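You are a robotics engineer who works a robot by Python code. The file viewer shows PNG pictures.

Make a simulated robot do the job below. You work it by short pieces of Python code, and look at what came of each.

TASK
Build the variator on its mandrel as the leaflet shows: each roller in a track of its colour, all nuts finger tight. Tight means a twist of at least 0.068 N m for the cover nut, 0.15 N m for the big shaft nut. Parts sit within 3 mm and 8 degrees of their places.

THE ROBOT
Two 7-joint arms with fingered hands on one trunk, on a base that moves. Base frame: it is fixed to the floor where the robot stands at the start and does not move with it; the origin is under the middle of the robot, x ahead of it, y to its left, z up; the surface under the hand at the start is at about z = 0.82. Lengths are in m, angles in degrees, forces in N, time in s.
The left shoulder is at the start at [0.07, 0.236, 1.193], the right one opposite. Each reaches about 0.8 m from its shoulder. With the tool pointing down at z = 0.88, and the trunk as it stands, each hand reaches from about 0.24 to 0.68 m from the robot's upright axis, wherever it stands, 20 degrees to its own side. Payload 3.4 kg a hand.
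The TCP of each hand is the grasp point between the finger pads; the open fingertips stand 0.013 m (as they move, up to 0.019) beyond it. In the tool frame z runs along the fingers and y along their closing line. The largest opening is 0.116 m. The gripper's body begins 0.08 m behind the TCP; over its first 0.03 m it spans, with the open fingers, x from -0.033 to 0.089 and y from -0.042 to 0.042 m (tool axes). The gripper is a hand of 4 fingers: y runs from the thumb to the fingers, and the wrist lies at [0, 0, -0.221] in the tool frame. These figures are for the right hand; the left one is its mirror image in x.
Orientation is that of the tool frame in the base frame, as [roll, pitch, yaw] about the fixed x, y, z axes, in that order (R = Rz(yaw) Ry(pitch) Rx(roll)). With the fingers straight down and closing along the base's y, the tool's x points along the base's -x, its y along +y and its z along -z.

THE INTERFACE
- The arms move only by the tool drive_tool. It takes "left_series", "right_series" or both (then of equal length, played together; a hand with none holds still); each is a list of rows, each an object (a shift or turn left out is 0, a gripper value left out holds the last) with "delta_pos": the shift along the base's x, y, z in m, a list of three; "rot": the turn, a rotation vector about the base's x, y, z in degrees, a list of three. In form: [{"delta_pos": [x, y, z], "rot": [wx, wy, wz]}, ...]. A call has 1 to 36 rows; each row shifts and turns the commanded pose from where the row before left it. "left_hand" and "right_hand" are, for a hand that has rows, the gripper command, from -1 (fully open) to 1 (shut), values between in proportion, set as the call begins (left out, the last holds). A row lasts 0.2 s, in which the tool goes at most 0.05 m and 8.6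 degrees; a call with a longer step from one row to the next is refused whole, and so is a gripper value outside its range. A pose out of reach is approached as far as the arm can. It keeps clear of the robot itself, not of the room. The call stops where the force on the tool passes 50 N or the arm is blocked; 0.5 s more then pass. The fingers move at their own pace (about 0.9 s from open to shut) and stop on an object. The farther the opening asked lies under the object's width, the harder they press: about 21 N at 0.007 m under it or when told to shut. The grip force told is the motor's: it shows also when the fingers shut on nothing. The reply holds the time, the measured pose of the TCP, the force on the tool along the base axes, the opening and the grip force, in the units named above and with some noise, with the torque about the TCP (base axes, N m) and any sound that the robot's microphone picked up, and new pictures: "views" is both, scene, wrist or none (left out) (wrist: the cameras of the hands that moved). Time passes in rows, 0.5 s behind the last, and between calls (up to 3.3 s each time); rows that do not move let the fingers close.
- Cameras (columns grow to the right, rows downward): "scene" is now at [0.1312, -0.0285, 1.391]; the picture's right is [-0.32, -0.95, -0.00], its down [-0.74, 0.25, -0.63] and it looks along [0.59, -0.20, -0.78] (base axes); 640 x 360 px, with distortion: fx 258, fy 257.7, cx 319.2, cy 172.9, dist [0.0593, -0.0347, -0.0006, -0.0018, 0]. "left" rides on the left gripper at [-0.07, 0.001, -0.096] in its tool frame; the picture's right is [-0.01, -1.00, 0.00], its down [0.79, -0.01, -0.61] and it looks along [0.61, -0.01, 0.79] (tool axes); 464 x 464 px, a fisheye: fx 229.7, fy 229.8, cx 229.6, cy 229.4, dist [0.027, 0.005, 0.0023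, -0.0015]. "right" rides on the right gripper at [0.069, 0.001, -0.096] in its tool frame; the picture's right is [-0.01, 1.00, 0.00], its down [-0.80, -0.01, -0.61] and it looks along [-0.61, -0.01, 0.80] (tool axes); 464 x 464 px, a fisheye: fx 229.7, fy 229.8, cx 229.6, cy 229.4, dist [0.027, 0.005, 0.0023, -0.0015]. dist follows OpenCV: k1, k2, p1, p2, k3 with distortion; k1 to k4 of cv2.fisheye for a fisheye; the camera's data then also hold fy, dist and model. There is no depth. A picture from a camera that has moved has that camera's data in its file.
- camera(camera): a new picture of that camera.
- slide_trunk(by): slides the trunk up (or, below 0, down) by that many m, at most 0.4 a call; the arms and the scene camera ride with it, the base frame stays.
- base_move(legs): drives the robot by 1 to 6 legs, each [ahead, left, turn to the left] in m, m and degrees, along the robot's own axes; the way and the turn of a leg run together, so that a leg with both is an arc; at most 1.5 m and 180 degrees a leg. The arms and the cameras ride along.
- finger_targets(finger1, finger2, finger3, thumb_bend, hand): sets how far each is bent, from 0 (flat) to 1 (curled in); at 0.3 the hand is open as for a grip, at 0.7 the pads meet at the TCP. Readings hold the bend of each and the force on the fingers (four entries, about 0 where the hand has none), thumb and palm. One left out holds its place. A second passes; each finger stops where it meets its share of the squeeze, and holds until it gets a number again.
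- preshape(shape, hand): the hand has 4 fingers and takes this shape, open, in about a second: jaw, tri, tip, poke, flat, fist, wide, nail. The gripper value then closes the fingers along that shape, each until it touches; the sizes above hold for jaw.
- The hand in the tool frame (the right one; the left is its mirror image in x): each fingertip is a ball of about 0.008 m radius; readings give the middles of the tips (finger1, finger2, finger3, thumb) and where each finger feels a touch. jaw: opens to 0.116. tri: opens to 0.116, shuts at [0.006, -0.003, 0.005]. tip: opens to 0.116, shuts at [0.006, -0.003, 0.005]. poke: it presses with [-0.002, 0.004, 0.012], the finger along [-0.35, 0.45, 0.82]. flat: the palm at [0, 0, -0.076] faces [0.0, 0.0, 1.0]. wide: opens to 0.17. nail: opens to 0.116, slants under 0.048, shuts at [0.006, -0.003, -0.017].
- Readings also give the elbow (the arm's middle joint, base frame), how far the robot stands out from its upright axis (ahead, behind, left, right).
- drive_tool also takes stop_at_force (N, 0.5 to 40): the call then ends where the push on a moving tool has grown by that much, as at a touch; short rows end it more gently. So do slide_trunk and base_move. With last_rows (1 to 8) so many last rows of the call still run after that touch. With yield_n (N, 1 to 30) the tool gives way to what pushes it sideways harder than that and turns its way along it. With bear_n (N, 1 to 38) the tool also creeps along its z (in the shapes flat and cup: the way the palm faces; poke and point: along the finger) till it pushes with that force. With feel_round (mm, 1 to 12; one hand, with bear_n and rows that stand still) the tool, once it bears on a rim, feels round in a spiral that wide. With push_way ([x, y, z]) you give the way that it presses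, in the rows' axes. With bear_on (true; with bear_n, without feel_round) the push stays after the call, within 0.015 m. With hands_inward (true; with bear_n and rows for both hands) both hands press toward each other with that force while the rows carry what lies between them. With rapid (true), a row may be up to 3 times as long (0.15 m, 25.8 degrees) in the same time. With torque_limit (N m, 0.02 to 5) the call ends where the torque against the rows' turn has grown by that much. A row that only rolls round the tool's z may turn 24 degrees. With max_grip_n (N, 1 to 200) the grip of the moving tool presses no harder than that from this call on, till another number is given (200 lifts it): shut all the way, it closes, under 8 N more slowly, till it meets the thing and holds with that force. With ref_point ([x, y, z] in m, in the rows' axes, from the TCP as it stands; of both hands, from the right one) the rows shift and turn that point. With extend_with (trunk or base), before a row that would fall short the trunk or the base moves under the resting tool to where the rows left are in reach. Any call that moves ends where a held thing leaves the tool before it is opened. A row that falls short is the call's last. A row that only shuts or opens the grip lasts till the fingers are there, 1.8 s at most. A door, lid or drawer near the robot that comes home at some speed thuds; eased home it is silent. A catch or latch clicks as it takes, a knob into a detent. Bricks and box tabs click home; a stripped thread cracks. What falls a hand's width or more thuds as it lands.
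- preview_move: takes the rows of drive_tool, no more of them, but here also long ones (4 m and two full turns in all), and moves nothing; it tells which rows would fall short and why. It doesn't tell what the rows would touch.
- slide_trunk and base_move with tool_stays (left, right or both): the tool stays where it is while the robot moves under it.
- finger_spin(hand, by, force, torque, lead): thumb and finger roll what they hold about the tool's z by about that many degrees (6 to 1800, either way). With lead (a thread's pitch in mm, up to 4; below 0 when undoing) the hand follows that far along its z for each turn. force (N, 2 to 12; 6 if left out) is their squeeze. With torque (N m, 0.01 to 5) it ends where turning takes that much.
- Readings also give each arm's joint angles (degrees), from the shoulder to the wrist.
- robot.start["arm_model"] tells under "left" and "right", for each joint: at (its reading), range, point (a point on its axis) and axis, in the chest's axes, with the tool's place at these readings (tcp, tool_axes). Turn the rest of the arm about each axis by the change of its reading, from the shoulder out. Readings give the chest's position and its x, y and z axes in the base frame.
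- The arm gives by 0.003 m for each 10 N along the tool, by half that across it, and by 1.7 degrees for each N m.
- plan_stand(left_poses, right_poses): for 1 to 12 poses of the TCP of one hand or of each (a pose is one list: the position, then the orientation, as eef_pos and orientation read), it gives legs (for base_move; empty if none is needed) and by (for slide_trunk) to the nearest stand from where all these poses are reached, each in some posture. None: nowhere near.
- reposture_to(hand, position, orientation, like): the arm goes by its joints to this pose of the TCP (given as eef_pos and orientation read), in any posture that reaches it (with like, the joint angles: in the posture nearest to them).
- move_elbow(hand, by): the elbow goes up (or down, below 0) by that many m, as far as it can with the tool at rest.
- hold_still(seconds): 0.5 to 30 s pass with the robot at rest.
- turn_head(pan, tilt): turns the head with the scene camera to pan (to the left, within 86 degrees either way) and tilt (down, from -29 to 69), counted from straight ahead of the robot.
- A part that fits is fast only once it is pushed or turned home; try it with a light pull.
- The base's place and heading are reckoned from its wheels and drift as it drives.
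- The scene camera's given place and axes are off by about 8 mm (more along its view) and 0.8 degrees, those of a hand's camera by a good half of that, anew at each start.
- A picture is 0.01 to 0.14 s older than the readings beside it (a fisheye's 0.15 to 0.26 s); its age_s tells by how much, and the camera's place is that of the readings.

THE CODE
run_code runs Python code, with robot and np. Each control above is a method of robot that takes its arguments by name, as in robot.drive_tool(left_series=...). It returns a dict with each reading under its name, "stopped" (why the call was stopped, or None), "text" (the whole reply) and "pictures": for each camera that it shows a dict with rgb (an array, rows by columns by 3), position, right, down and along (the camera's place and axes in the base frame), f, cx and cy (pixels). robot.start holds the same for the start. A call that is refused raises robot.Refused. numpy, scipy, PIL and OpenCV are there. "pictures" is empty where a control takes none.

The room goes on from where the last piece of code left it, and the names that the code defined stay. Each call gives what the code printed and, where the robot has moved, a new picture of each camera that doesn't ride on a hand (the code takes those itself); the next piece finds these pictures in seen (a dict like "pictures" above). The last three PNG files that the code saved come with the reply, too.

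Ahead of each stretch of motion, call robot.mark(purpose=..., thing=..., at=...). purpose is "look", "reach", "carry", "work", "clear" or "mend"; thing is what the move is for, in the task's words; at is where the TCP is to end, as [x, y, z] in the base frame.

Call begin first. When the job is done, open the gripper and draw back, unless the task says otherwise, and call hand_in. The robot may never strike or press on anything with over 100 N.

Request:
begin()

```text
The code runs in /workdir/runs/start0.
t: 0.0
left_eef_pos: [0.4096, -0.021, 1.1497]
left_orientation: [179.9, 0.0, 180.0]
left_contact_force: [0.1, 0.0, 0.3]
left_moment: [-0.03, -0.01, 0.0]
left_width: 0.1159
left_gripper_force: 0.1
left_shape: jaw
left_bend: [0.3, 0.3, 0.3, 0.3]
left_finger forces: [0.1, 0.0, 0.0, 0.1, 0.1, 0.0]
left_fingertips: [[-0.0192, 0.066, 0.005], [0.019, 0.0667, 0.0051], [0.0194, -0.0662, 0.0049], [-0.0198, -0.0663, 0.0057]]
left_joint angles: [103.6, 9.9, -73.3, 86.4, -77.2, 109.4, -9.4]
left_elbow: [0.3358, 0.2585, 1.2659]
right_eef_pos: [0.3326, -0.3389, 1.1796]
right_orientation: [179.8, 0.0, 180.0]
right_contact_force: [-0.4, -0.4, -0.8]
right_moment: [0.02, -0.02, -0.02]
right_width: 0.1159
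right_gripper_force: 0.1
right_shape: jaw
right_bend: [0.3, 0.3, 0.3, 0.3]
right_finger forces: [0.0, 0.0, 0.0, 0.0, 0.0, 0.1]
right_fingertips: [[0.0195, 0.067, 0.0042], [-0.0186, 0.0664, 0.0047], [-0.0196, -0.0658, 0.0056], [0.0188, -0.0659, 0.005]]
right_joint angles: [12.3, 117.7, 16.0, 117.4, -51.8, 100.6, 122.0]
right_elbow: [0.0651, -0.4734, 1.3282]
trunk travel left (down, up): [-0.7, 0.24]
robot x, y, heading: [-0.0022, 0.0016, 0.2]
stands out: [0.506, 0.263, 0.32, 0.553]
chest position: [0.0029, -0.0014, 1.1931]
chest axes: [[1.0, 0.0, -0.0022], [0.0, 1.0, 0.0013], [0.0022, -0.0013, 1.0]]
head pan, tilt: [-18.9, 51.1]
at 0 s; pictures: scene
```

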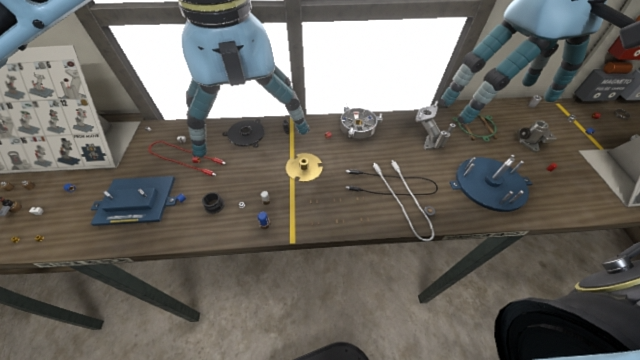

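```python
from PIL import Image
import cv2, json
print(robot.start.keys())
p=robot.start['pictures']['scene']
print({k:v for k,v in p.items() if k!='rgb'})
print(robot.start['arm_model'])
def sv(img,name,s=1,crop=None):
    im=Image.fromarray(img)
    if crop: im=im.crop(crop)
    im=im.resize((int(im.width*s),int(im.height*s)),Image.LANCZOS); im.save(name)
sv(p['rgb'],'a.png',2.5)
r=robot.camera(camera='left'); sv(r['pictures']['left']['rgb'],'l.png',2)
r=robot.camera(camera='right'); sv(r['pictures']['right']['rgb'],'r.png',2)
print(r['text'])
```

```text
dict_keys(['stopped', 'text', 't', 'left_eef_pos', 'left_orientation', 'left_contact_force', 'left_moment', 'left_width', 'left_gripper_force', 'left_shape', 'left_bend', 'left_finger forces', 'left_fingertips', 'left_joint angles', 'left_elbow', 'right_eef_pos', 'right_orientation', 'right_contact_force', 'right_moment', 'right_width', 'right_gripper_force', 'right_shape', 'right_bend', 'right_finger forces', 'right_fingertips', 'right_joint angles', 'right_elbow', 'trunk travel left (down, up)', 'robot x, y, heading', 'stands out', 'chest position', 'chest axes', 'head pan, tilt', 'pictures', 'arm_model'])
{'position': array([ 0.1312, -0.0285,  1.391 ]), 'right': array([-3.232e-01, -9.463e-01, -6.000e-04]), 'down': array([-0.7377,  0.2523, -0.6262]), 'along': array([ 0.5928, -0.202 , -0.7796]), 'f': 258.0, 'cx': 319.2, 'cy': 172.9, 'fy': 257.7, 'dist': array([ 0.0593, -0.0347, -0.0006, -0.0018,  0.    ]), 'model': 'radial', 'age_s': 0.027}
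{'left': {'at': [103.61, 9.89, -73.27, 86.35, -77.16, 109.39, -9.37], 'range': [[-66.0, 170.0], [-23.0, 147.0], [-147.0, 147.0], [2.0, 144.0], [-164.0, 164.0], [-115.0, 115.0], [-172.0, 172.0]], 'point': [[0.0674, 0.1708, 0.0], [0.0674, 0.2377, -0.0001], [0.1459, 0.2518, 0.0191], [0.3318, 0.2577, 0.073], [0.3737, 0.174, 0.1115], [0.4051, -0.0179, 0.1805], [0.4053, -0.018, 0.1255]], 'axis': [[0.0, -1.0, 0.0013], [-0.2374, 0.0013, 0.9714], [-0.957, -0.172, -0.2336], [0.2754, -0.2848, -0.9182], [-0.1521, 0.9302, -0.3341], [0.9867, 0.1626, 0.0034], [-0.0037, 0.0016, 1.0]], 'slides': [False, False, False, False, False, False, False], 'tcp': [0.406, -0.0183, -0.0409], 'tool_axes': [[-1.0, 0.0002, -0.0037], [0.0002, 1.0, -0.0016], [0.0037, -0.0016, -1.0]]}, 'right': {'at': [12.31, 117.74, 16.02, 117.39, -51.85, 100.59, 122.02], 'range': [[-66.0, 170.0], [-23.0, 147.0], [-147.0, 147.0], [2.0, 144.0], [-164.0, 164.0], [-115.0, 115.0], [-172.0, 172.0]], 'point': [[0.0674, -0.1676, 0.0005], [0.0674, -0.2345, 0.0006], [0.0592, -0.307, 0.0379], [0.0654, -0.4727, 0.138], [0.1554, -0.4428, 0.1735], [0.3273, -0.3352, 0.2118], [0.3275, -0.3353, 0.1568]], 'axis': [[0.0, -1.0, 0.0013], [-0.9765, -0.0003, -0.2153], [-0.1002, -0.8845, 0.4557], [-0.4527, 0.4484, 0.7707], [0.8328, 0.5215, 0.1858], [-0.5302, 0.8478, -0.0032], [0.0035, -0.0016, -1.0]], 'slides': [False, False, False, False, False, False, False], 'tcp': [0.328, -0.3356, -0.0096], 'tool_axes': [[-1.0, 0.0, -0.0035], [0.0, 1.0, -0.0016], [0.0035, -0.0016, -1.0]]}}
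taken
at 0 s; pictures: a.png, l.png, r.png
```

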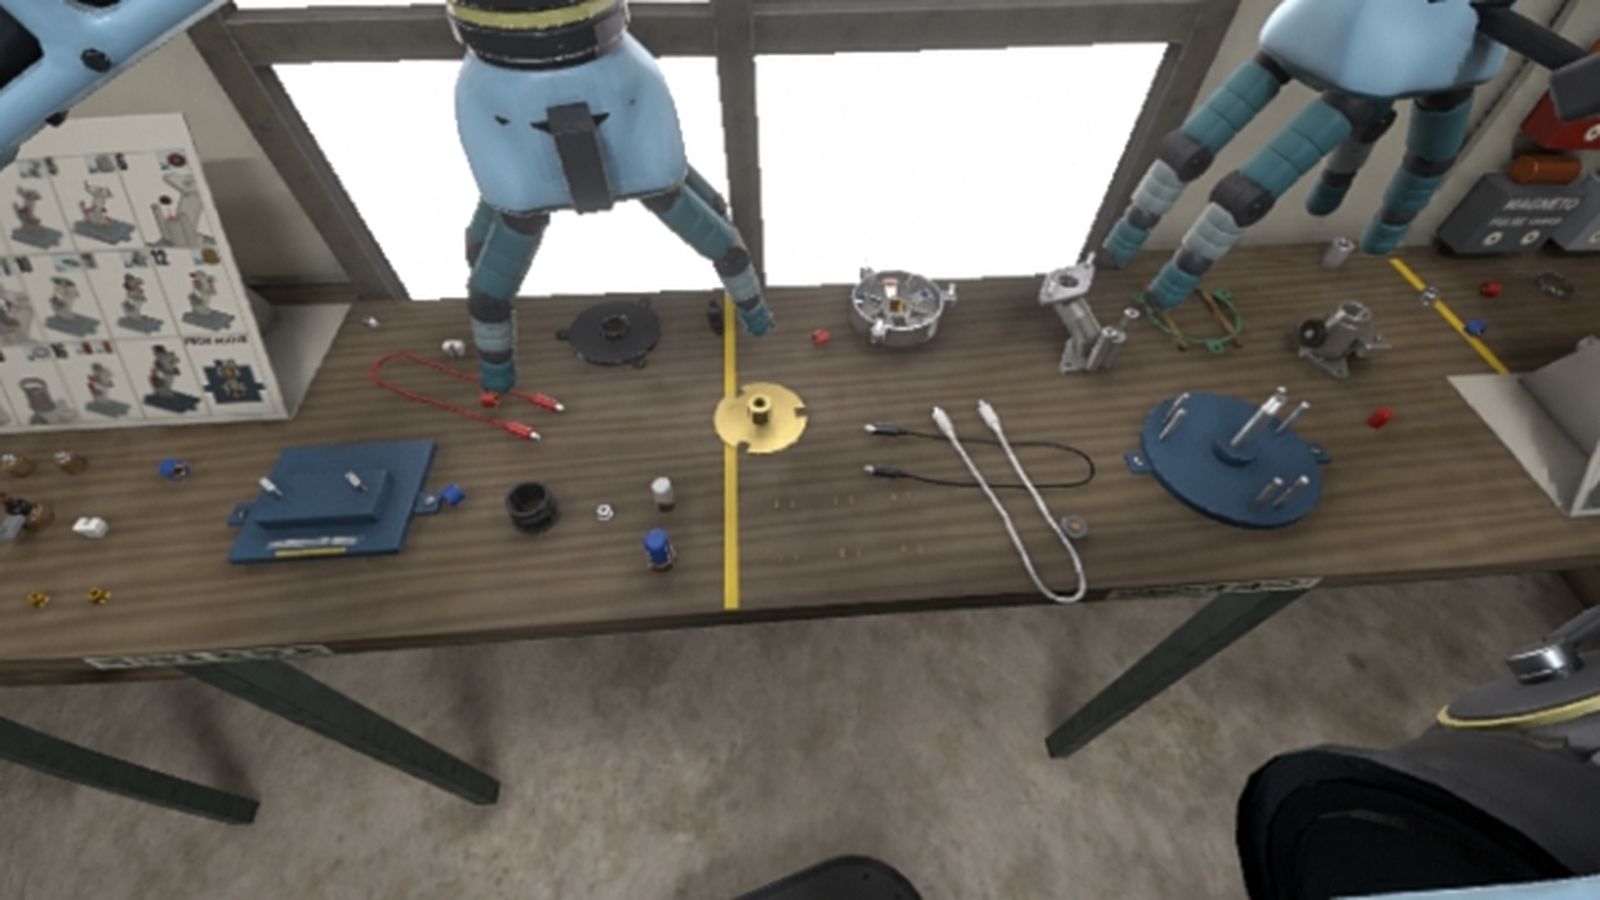

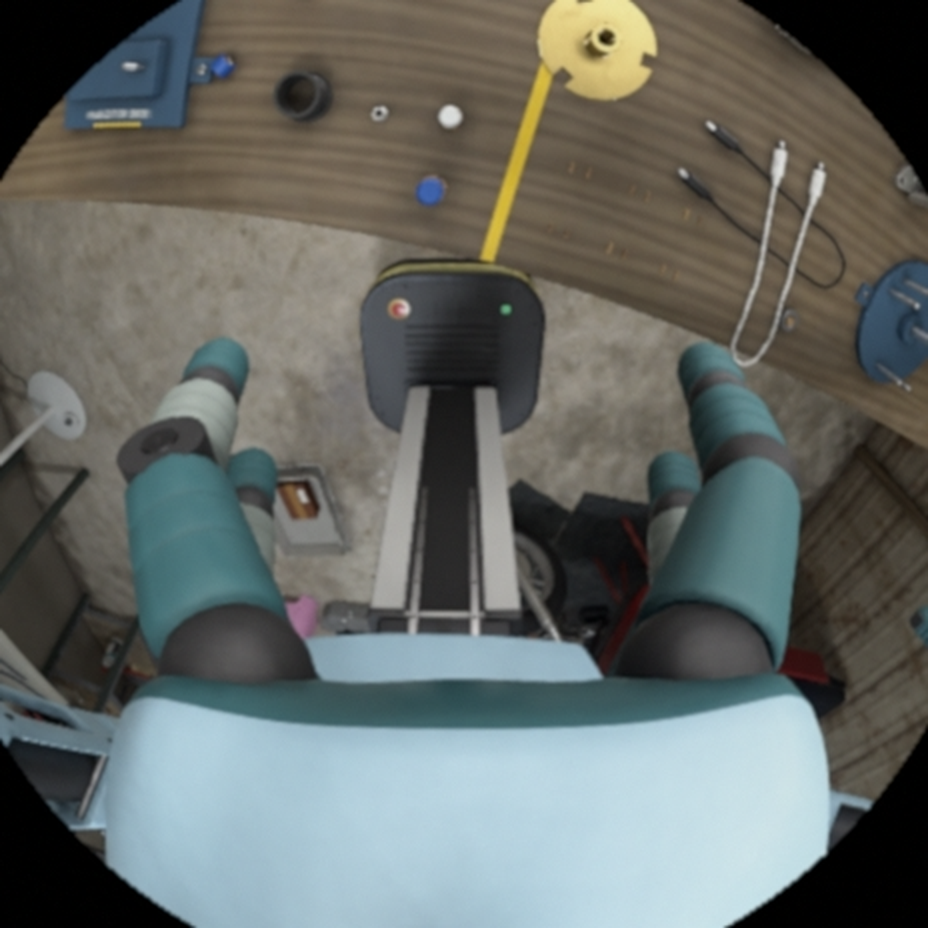

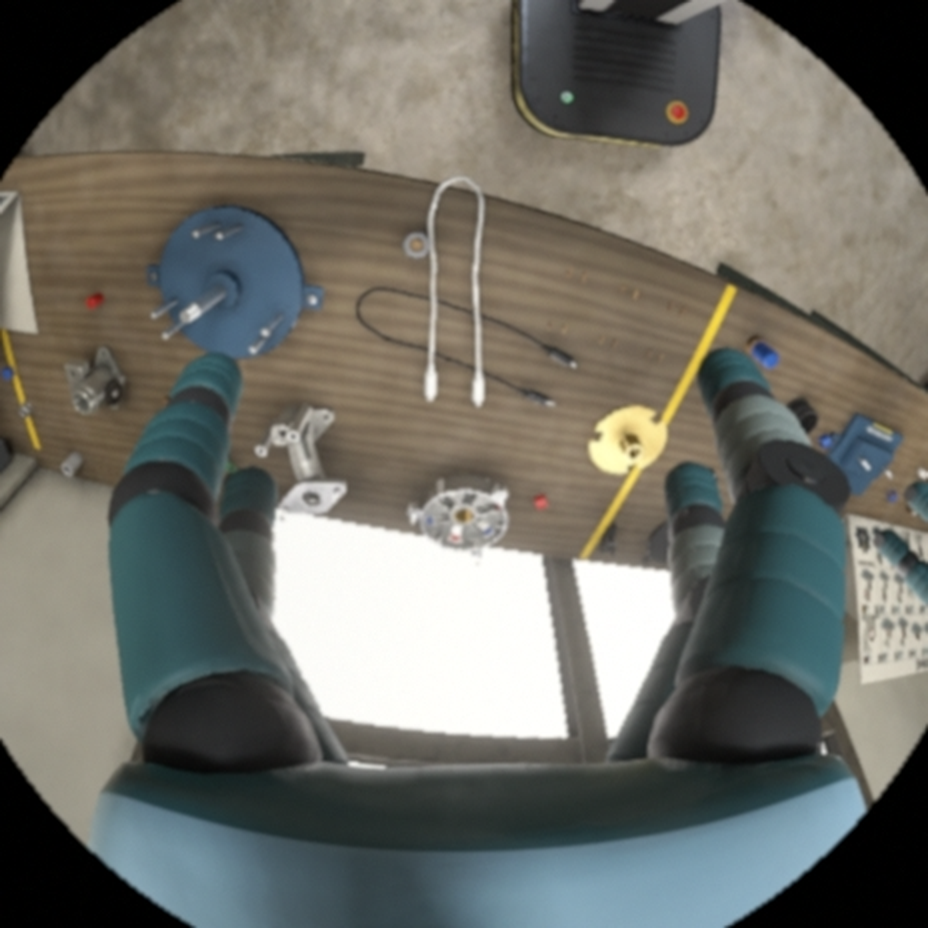

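```python
robot.mark(purpose='look',thing='leaflet',at=[0.3326,-0.3389,1.1796])
r=robot.turn_head(pan=-68,tilt=42)
p=r['pictures']['scene']; print({k:v for k,v in p.items() if k!='rgb'})
S1=p
sv(p['rgb'],'a.png',2.5)
```

```text
{'position': array([ 0.0872, -0.0868,  1.405 ]), 'right': array([-0.9277, -0.3733,  0.0015]), 'down': array([-0.251 ,  0.6208, -0.7427]), 'along': array([ 0.2763, -0.6894, -0.6696]), 'f': 258.0, 'cx': 319.2, 'cy': 172.9, 'fy': 257.7, 'dist': array([ 0.0593, -0.0347, -0.0006, -0.0018,  0.    ]), 'model': 'radial', 'age_s': 0.031}
at 2 s; pictures: scene, a.png
```

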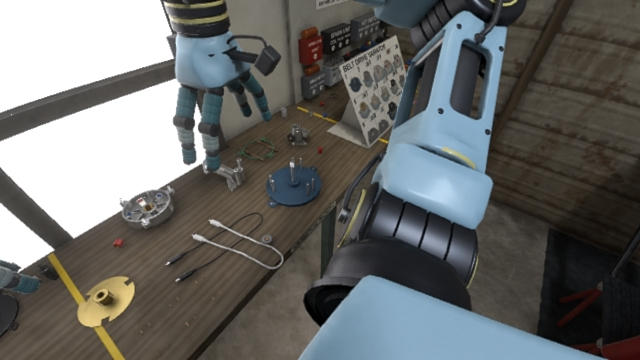

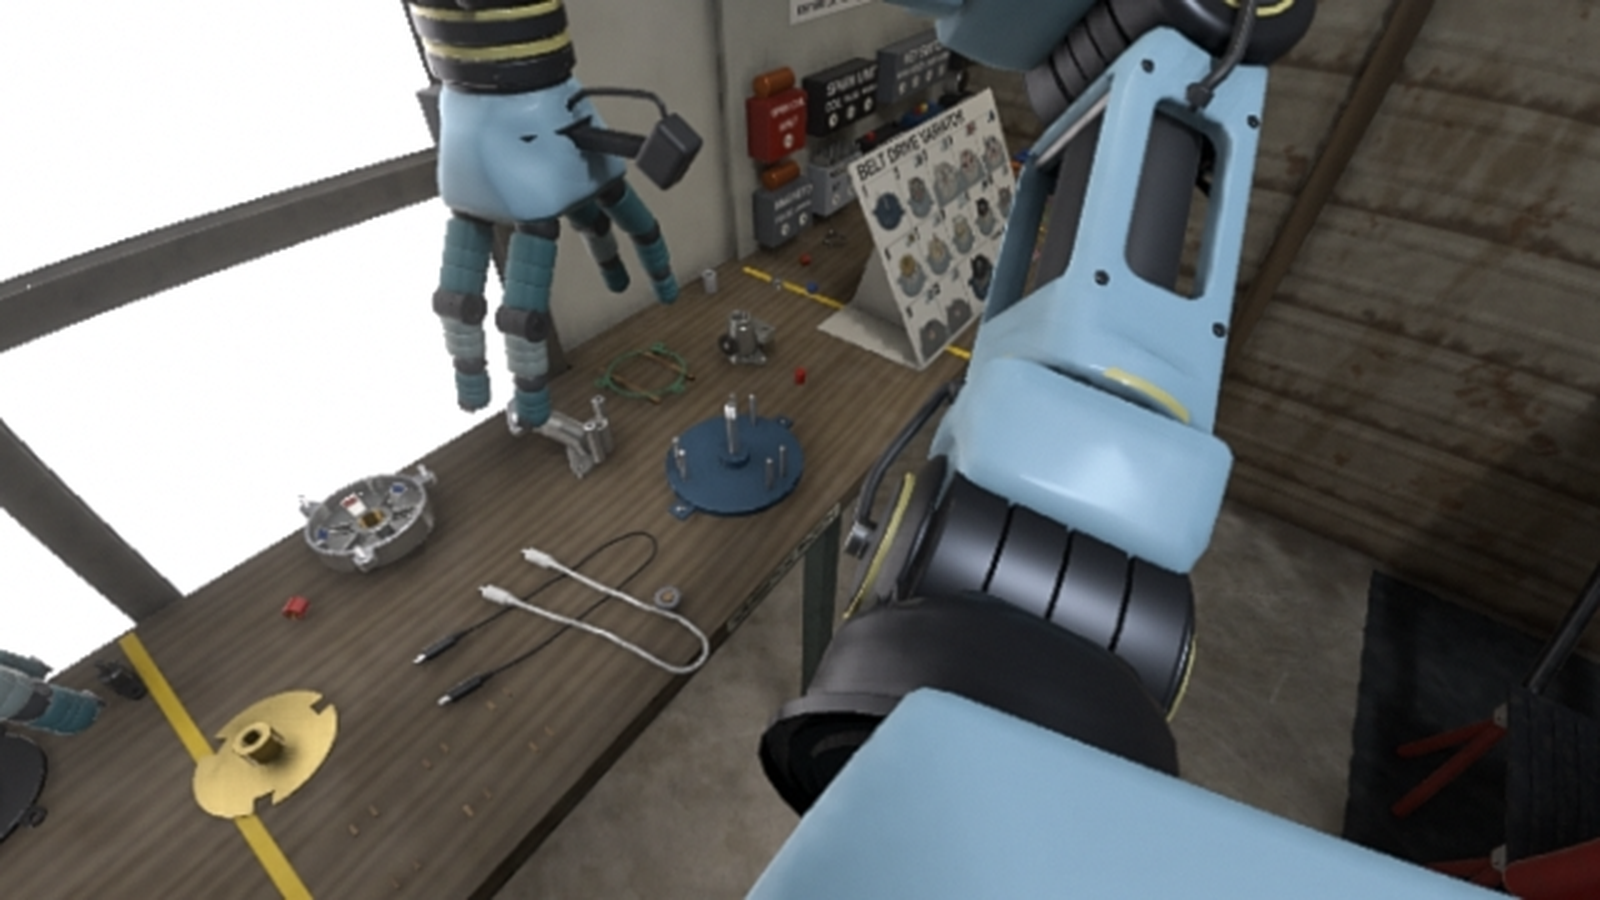

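```python
from scipy.spatial.transform import Rotation as Rot
np.set_printoptions(precision=4,suppress=True,linewidth=160)
S0=robot.start['pictures']['scene']
def Kof(p): return np.array([[p['f'],0,p['cx']],[0,p.get('fy',p['f']),p['cy']],[0,0,1.]])
def Rof(p):
    M=np.array([p['right'],p['down'],p['along']]).T
    U,_,Vt=np.linalg.svd(M); return U@Vt
def isfish(p): return 'fish' in p.get('model','')
def ray(p,u,v):
    pts=np.array([[[u,v]]],float)
    if isfish(p):
        x=(u-p['cx'])/p['f']; y=(v-p['cy'])/p['fy']; td=np.hypot(x,y); k=p['dist']; th=td
        for _ in range(20): th=td/(1+k[0]*th**2+k[1]*th**4+k[2]*th**6+k[3]*th**8)
        d=np.array([x/max(td,1e-9)*np.sin(th),y/max(td,1e-9)*np.sin(th),np.cos(th)])
    else:
        n=cv2.undistortPointsIter(pts,Kof(p),np.array(p['dist']),None,None,(3,50,1e-9))[0,0]; d=np.array([n[0],n[1],1]); d/=np.linalg.norm(d)
    return Rof(p)@d
def onz(p,u,v,z=0.82):
    d=ray(p,u,v); o=np.array(p['position']); return o+d*(z-o[2])/d[2]
def proj(p,X):
    X=np.atleast_2d(X); c=(X-p['position'])@Rof(p); k=p['dist']
    if isfish(p):
        r=np.hypot(c[:,0],c[:,1]); th=np.arctan2(r,c[:,2]); td=th*(1+k[0]*th**2+k[1]*th**4+k[2]*th**6+k[3]*th**8)
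        s=td/np.maximum(r,1e-12); return np.stack([p['cx']+p['f']*c[:,0]*s,p['cy']+p['fy']*c[:,1]*s],1)
    x=c[:,0]/c[:,2]; y=c[:,1]/c[:,2]; r2=x*x+y*y; g=1+k[0]*r2+k[1]*r2**2+k[4]*r2**3
    xd=x*g+2*k[2]*x*y+k[3]*(r2+2*x*x); yd=y*g+k[2]*(r2+2*y*y)+2*k[3]*x*y
    return np.stack([p['cx']+p['f']*xd,p['cy']+p['fy']*yd],1)
def tri(obs):
    A=np.zeros((3,3));b=np.zeros(3)
    for p,u,v in obs:
        d=ray(p,u,v); M=np.eye(3)-np.outer(d,d); A+=M; b+=M@p['position']
    X=np.linalg.solve(A,b); return X,[proj(p,X)[0]-[u,v] for p,u,v in obs]
f=lambda x:(x+0.5)/2.5-0.5
for n,(u,v) in dict(e1=(0,665),e2=(730,608),e3=(1590,553),b1=(410,300),b2=(1390,245),mand=(1235,458),housing=(900,315),ramp=(760,418),cover=(615,332),gasket=(1195,320),nutbig=(1073,527),red1=(820,338),red2=(1380,418),red3=(490,400),blue1=(452,495),blue2=(175,470),white=(453,348),nut=(604,512),sleeve=(1335,260),leafc=(1573,513),leafb=(1450,378),blue3=(1476,328),red4=(1490,290),nut2=(1428,297)).items():
    print(n,onz(S0,f(u),f(v)))
for n,(u,v) in dict(mand=(735,465),leafc=(922,368),leafb=(818,327),leafbot=(985,320)).items():
    print(n,onz(S1,f(u),f(v)))
sv(S1['rgb'],'a.png',8,(325,25,420,155))
```

```text
e1 [0.5436 0.5678 0.82  ]
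e2 [ 0.3885 -0.0487  0.82  ]
e3 [ 0.1693 -0.8643  0.82  ]
b1 [0.947  0.2387 0.82  ]
b2 [ 0.6177 -1.0949  0.82  ]
mand [ 0.3792 -0.6125  0.82  ]
housing [ 0.712  -0.3685  0.82  ]
ramp [ 0.6009 -0.1412  0.82  ]
cover [ 0.8001 -0.0065  0.82  ]
gasket [ 0.5767 -0.7238  0.82  ]
nutbig [ 0.3605 -0.3989  0.82  ]
red1 [ 0.7049 -0.253   0.82  ]
red2 [ 0.3725 -0.8061  0.82  ]
red3 [0.7287 0.1486 0.82  ]
blue1 [0.6034 0.1909 0.82  ]
blue2 [0.7304 0.4626 0.82  ]
white [0.8335 0.1873 0.82  ]
nut [0.5314 0.0465 0.82  ]
sleeve [ 0.6161 -0.9919  0.82  ]
leafc [ 0.2085 -0.893   0.82  ]
leafb [ 0.393  -0.9382  0.82  ]
blue3 [ 0.4474 -1.0506  0.82  ]
red4 [ 0.4967 -1.1404  0.82  ]
nut2 [ 0.5132 -1.0449  0.82  ]
mand [ 0.3815 -0.6015  0.82  ]
leafc [ 0.2098 -0.8966  0.82  ]
leafb [ 0.3968 -0.9441  0.82  ]
leafbot [ 0.1451 -1.0678  0.82  ]
at 2 s; pictures: a.png
```

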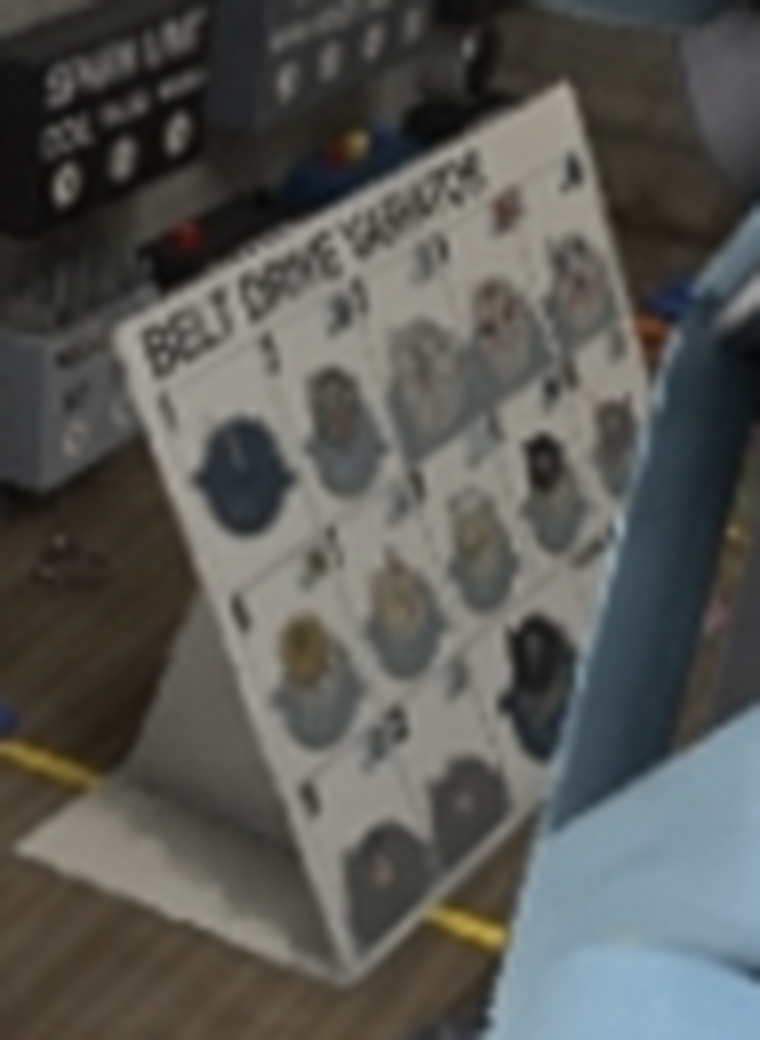

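```python
HD=-14.6
U=np.array([np.cos(np.radians(HD)),np.sin(np.radians(HD)),0]); V=np.array([-U[1],U[0],0]); Z=np.array([0,0,1.])
B=np.array([U,V,Z])
def tob(X): return B@np.asarray(X,float)
def frb(b): return B.T@np.asarray(b,float)
for n,(u,v,z) in dict(mat1=(1375,572,0),mat2=(1345,830,0),mat3=(1598,610,0),red=(1400,750,0.1),red2=(1398,808,0.0),leg=(820,690,0),wall=(1225,515,0)).items():
    print(n,tob(onz(S1,f(u),f(v),z)))
for n,(u,v,z) in dict(leg1=(1055,755,0),leg2=(490,800,0),leg3=(250,820,0),base=(870,858,0.15)).items():
    print(n,tob(onz(S0,f(u),f(v),z)))
# leaflet top corners on a guessed plane
for (u,v) in [(848,163),(990,88)]:
    for z in (1.0,1.05,1.1,1.15): print(z,tob(onz(S1,f(u),f(v),z)))
PL=robot.camera(camera='left')['pictures']['left']; PR=robot.camera(camera='right')['pictures']['right']
print({k:v for k,v in PL.items() if k!='rgb'})
g=lambda x:(x+0.5)/2-0.5
for n,(u,v,z) in dict(a=(512,485,0),b=(650,500,0),c=(560,560,0.1),d=(628,520,0),e=(365,300,0.15),f=(545,300,0.15),g=(450,262,0.15),h=(450,432,0.15)).items():
    print(n,tob(onz(PL,g(u),g(v),z)))
def ortho(p,u0,u1,v0,v1,z=0.82,res=0.001):
    us=np.arange(u1,u0,-res); vs=np.arange(v1,v0,-res)
    UU,VV=np.meshgrid(us,vs,indexing='ij'); X=np.stack([UU.ravel(),VV.ravel(),np.full(UU.size,z)],1)@B
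    q=proj(p,X).astype(np.float32).reshape(UU.shape+(2,))
    return cv2.remap(p['rgb'],q[...,0],q[...,1],cv2.INTER_CUBIC)
sv(ortho(S0,0.35,0.92,-1.1,0.75),'a.png',1)
```

```text
mat1 [-0.4846 -1.7724  0.    ]
mat2 [-0.4834 -1.0272  0.    ]
mat3 [-0.9675 -1.9756  0.    ]
red [-0.5137 -1.1838  0.1   ]
red2 [-0.5652 -1.1338  0.    ]
leg [ 0.4804 -0.6516  0.    ]
wall [-0.1369 -1.7538  0.    ]
leg1 [ 0.4063 -0.5161  0.    ]
leg2 [0.4126 0.563  0.    ]
leg3 [0.414 0.992 0.   ]
base [ 0.2518 -0.1172  0.15  ]
1.0 [ 0.7182 -1.0324  1.    ]
1.05 [ 0.6426 -0.9126  1.05  ]
1.1 [ 0.5671 -0.7928  1.1   ]
1.15 [ 0.4915 -0.673   1.15  ]
1.0 [ 0.7129 -1.5978  1.    ]
1.05 [ 0.638  -1.4082  1.05  ]
1.1 [ 0.5631 -1.2186  1.1   ]
1.15 [ 0.4882 -1.029   1.15  ]
{'position': array([ 0.4801, -0.0209,  1.2473]), 'right': array([ 0.0098, -1.    , -0.0009]), 'down': array([-0.7935, -0.0083,  0.6086]), 'along': array([-0.6085, -0.0052, -0.7936]), 'f': 229.7, 'cx': 229.6, 'cy': 229.4, 'fy': 229.8, 'dist': array([ 0.027 ,  0.005 ,  0.0023, -0.0015]), 'model': 'fisheye', 'age_s': 0.193}
a [-0.5166 -0.36    0.    ]
b [-0.452  -0.9168  0.    ]
c [-0.7565 -0.6378  0.1   ]
d [-0.5727 -0.8804  0.    ]
e [0.0755 0.238  0.15  ]
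f [ 0.1911 -0.192   0.15  ]
g [0.2189 0.0576 0.15  ]
h [-0.2543 -0.0654  0.15  ]
at 2 s; pictures: a.png
```

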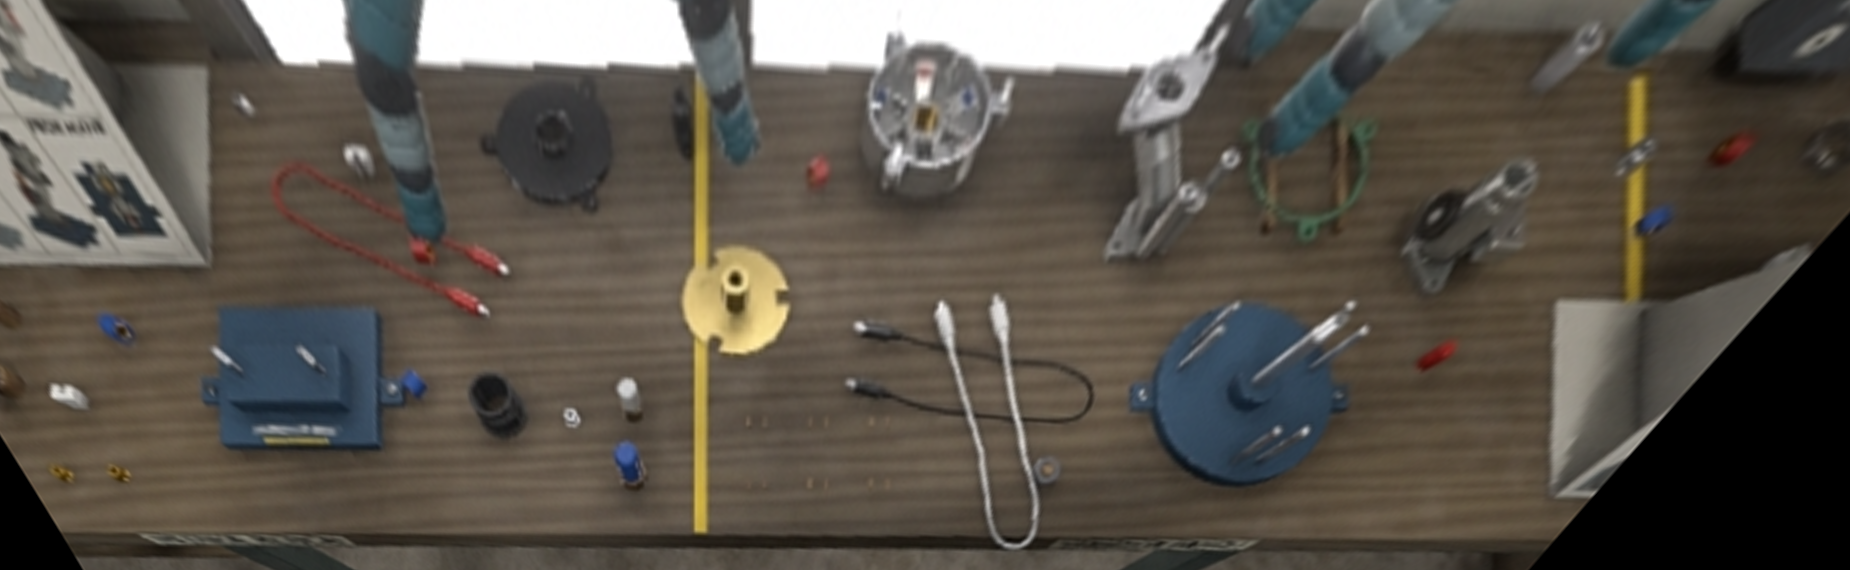

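```python
ST=robot.start
def upd(r):
    global ST
    ST=r; return r
def leg_to(u,v,hd=HD):
    x,y,h=ST['robot x, y, heading']; T=frb([u,v,0])[:2]-[x,y]; dth=np.radians(hd-h); a=-(np.radians(h)+dth/2)
    d=np.array([[np.cos(a),-np.sin(a)],[np.sin(a),np.cos(a)]])@T
    if abs(dth)>1e-4: d=d*(dth/2)/np.sin(dth/2)
    return [float(d[0]),float(d[1]),float(np.degrees(dth))]
lg=leg_to(0.04,-0.55); print(lg)
robot.mark(purpose='look',thing='leaflet',at=list(frb([0.37,-0.89,1.18])))
r=upd(robot.base_move(legs=[lg])); print(r['text'])
S2=r['pictures']['scene']; sv(S2['rgb'],'a.png',2.5)
P=robot.camera(camera='right')['pictures']['right']; sv(P['rgb'][::-1,::-1],'r.png',2); PR2=P
```

```text
[-0.02886773558916566, -0.5534199166064876, -14.799999999999999]
t: 5.5
left_eef_pos: [0.2851, -0.6774, 1.1492]
left_orientation: [179.8, -0.1, 164.4]
left_contact_force: [-0.9, 0.1, 0.5]
left_moment: [0.0, 0.0, 0.02]
left_width: 0.1159
left_gripper_force: 0.1
left_shape: jaw
left_bend: [0.3, 0.3, 0.3, 0.3]
left_finger forces: [0.0, 0.0, 0.0, 0.0, 0.1, 0.0]
left_fingertips: [[-0.0192, 0.066, 0.005], [0.019, 0.0667, 0.0051], [0.0194, -0.0662, 0.0049], [-0.0198, -0.0663, 0.0057]]
left_joint angles: [103.6, 9.7, -73.3, 86.2, -77.1, 109.5, -9.4]
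left_elbow: [0.2902, -0.3861, 1.2677]
right_eef_pos: [0.1245, -0.9606, 1.1811]
right_orientation: [179.9, -0.1, 164.4]
right_contact_force: [0.2, -0.1, 0.6]
right_moment: [0.02, -0.01, -0.02]
right_width: 0.1159
right_gripper_force: 0.0
right_shape: jaw
right_bend: [0.3, 0.3, 0.3, 0.3]
right_finger forces: [0.0, 0.0, 0.1, 0.1, 0.0, 0.1]
right_fingertips: [[0.0195, 0.067, 0.0042], [-0.0186, 0.0664, 0.0047], [-0.0196, -0.0658, 0.0056], [0.0188, -0.0659, 0.005]]
right_joint angles: [12.2, 117.8, 16.0, 117.3, -51.8, 100.6, 122.0]
right_elbow: [-0.1674, -1.0194, 1.3334]
trunk travel left (down, up): [-0.7, 0.24]
robot x, y, heading: [-0.1034, -0.5433, -15.6]
stands out: [0.507, 0.263, 0.318, 0.554]
chest position: [-0.1021, -0.5465, 1.1947]
chest axes: [[0.9626, -0.271, -0.0021], [0.271, 0.9626, 0.0022], [0.0015, -0.0027, 1.0]]
head pan, tilt: [-68.1, 41.9]
at 6 s; pictures: scene, a.png, r.png
```

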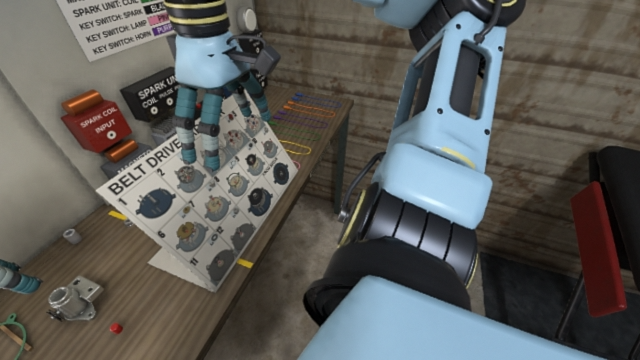

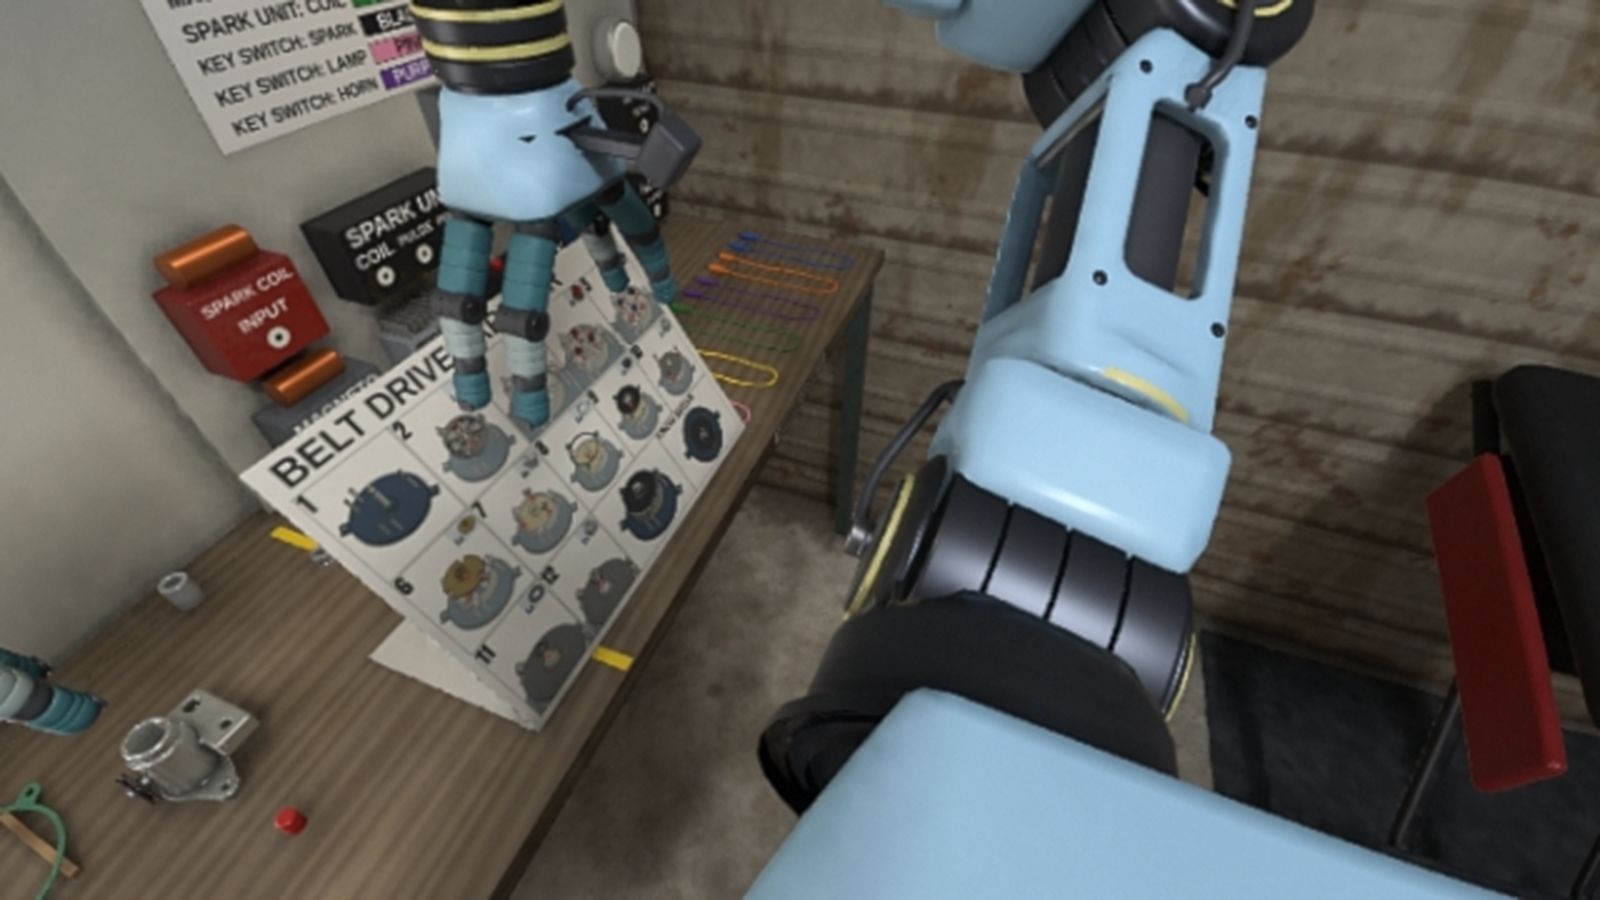

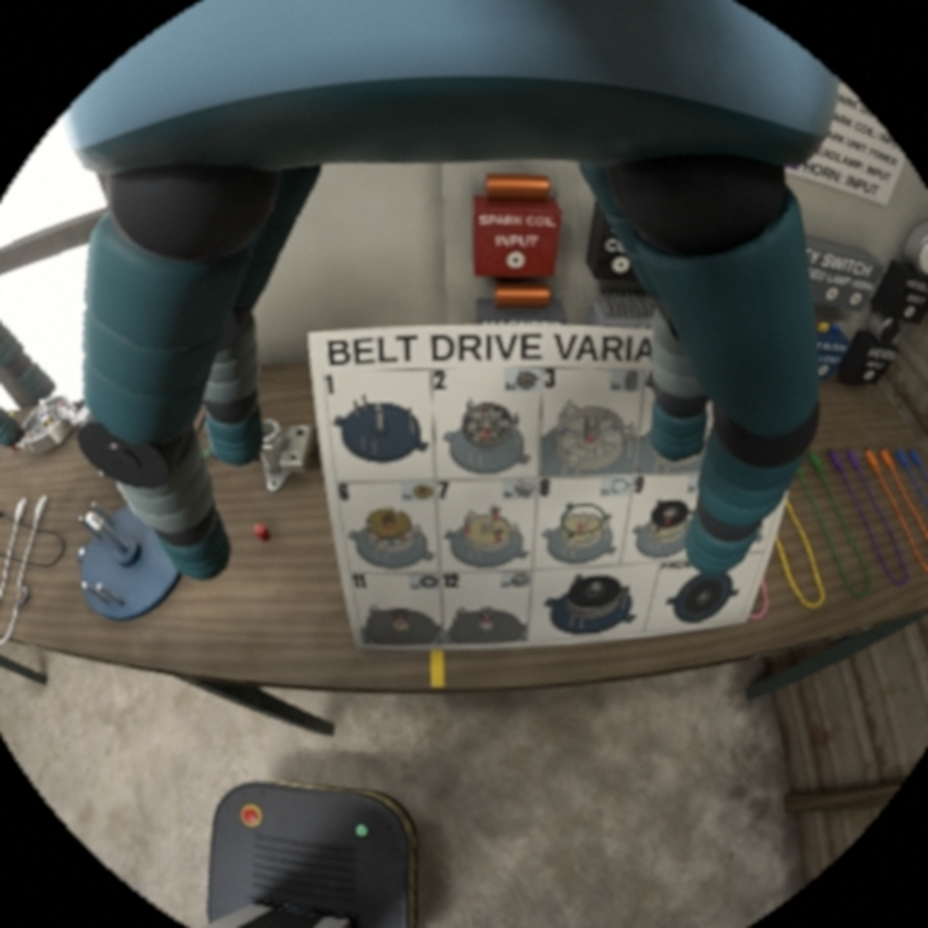

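```python
def avg(cam,n=6):
    ps=[robot.camera(camera=cam)['pictures'][cam] for _ in range(n)]
    p=dict(ps[-1]); p['rgb']=np.mean([q['rgb'].astype(np.float32) for q in ps],0).round().astype(np.uint8); p['rgbf']=np.mean([q['rgb'].astype(np.float32) for q in ps],0)
    for k in ('position','right','down','along'): p[k]=np.mean([q[k] for q in ps],0)
    return p
PR2=avg('right',8); S2=avg('scene',6)
gr=lambda x:463-((x+0.5)/2-0.5)
TL,e=tri([(S2,f(241),f(474)),(PR2,gr(308),gr(333))]); print(tob(TL),e)
BL,e=tri([(S2,f(538),f(728)),(PR2,gr(358),gr(651))]); print(tob(BL),e)
BR,e=tri([(S2,f(745),f(425)),(PR2,gr(748),gr(624))]); print(tob(BR),e)
def rect(p,O,ex,ey,w,h,res):
    xs=np.arange(0,w,res); ys=np.arange(0,h,res); XX,YY=np.meshgrid(xs,ys)
    X=O+XX.reshape(-1,1)*ex+YY.reshape(-1,1)*ey
    q=proj(p,X).astype(np.float32).reshape(XX.shape+(2,))
    return cv2.remap(p.get('rgbf',p['rgb'].astype(np.float32)),q[...,0],q[...,1],cv2.INTER_LANCZOS4)
def sharp(im,s=3,a=1.0):
    im=im.astype(np.float32); return np.clip(im+a*(im-cv2.GaussianBlur(im,(0,0),s)),0,255).astype(np.uint8)
ex=(BR-BL)/np.linalg.norm(BR-BL); ey=BL-TL; ey-=ex*(ey@ex); Hh=np.linalg.norm(ey); ey/=Hh; print(Hh,np.linalg.norm(BR-BL),tob(ex),tob(ey))
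sv(sharp(rect(PR2,TL,ex,ey,0.43,0.32,0.0003),5,1.2),'a.png')
sv(sharp(rect(S2,TL,ex,ey,0.43,0.32,0.0003),5,0.6),'b.png')
print(tob(PR2['position']))
```

```text
[ 0.5571 -0.7929  1.0981] [array([2.1172, 1.6897]), array([0.1844, 2.6796])]
[ 0.4091 -0.7936  0.8485] [array([2.0076, 0.0271]), array([0.914 , 1.8468])]
[ 0.3953 -1.1751  0.8798] [array([-0.2925,  0.1225]), array([-0.3946, -0.2579])]
0.2897609469177451 0.38306088479247014 [-0.0361 -0.996   0.0815] [-0.5125 -0.0515 -0.8571]
[ 0.295  -0.8974  1.2773]
at 6 s; pictures: a.png, b.png
```

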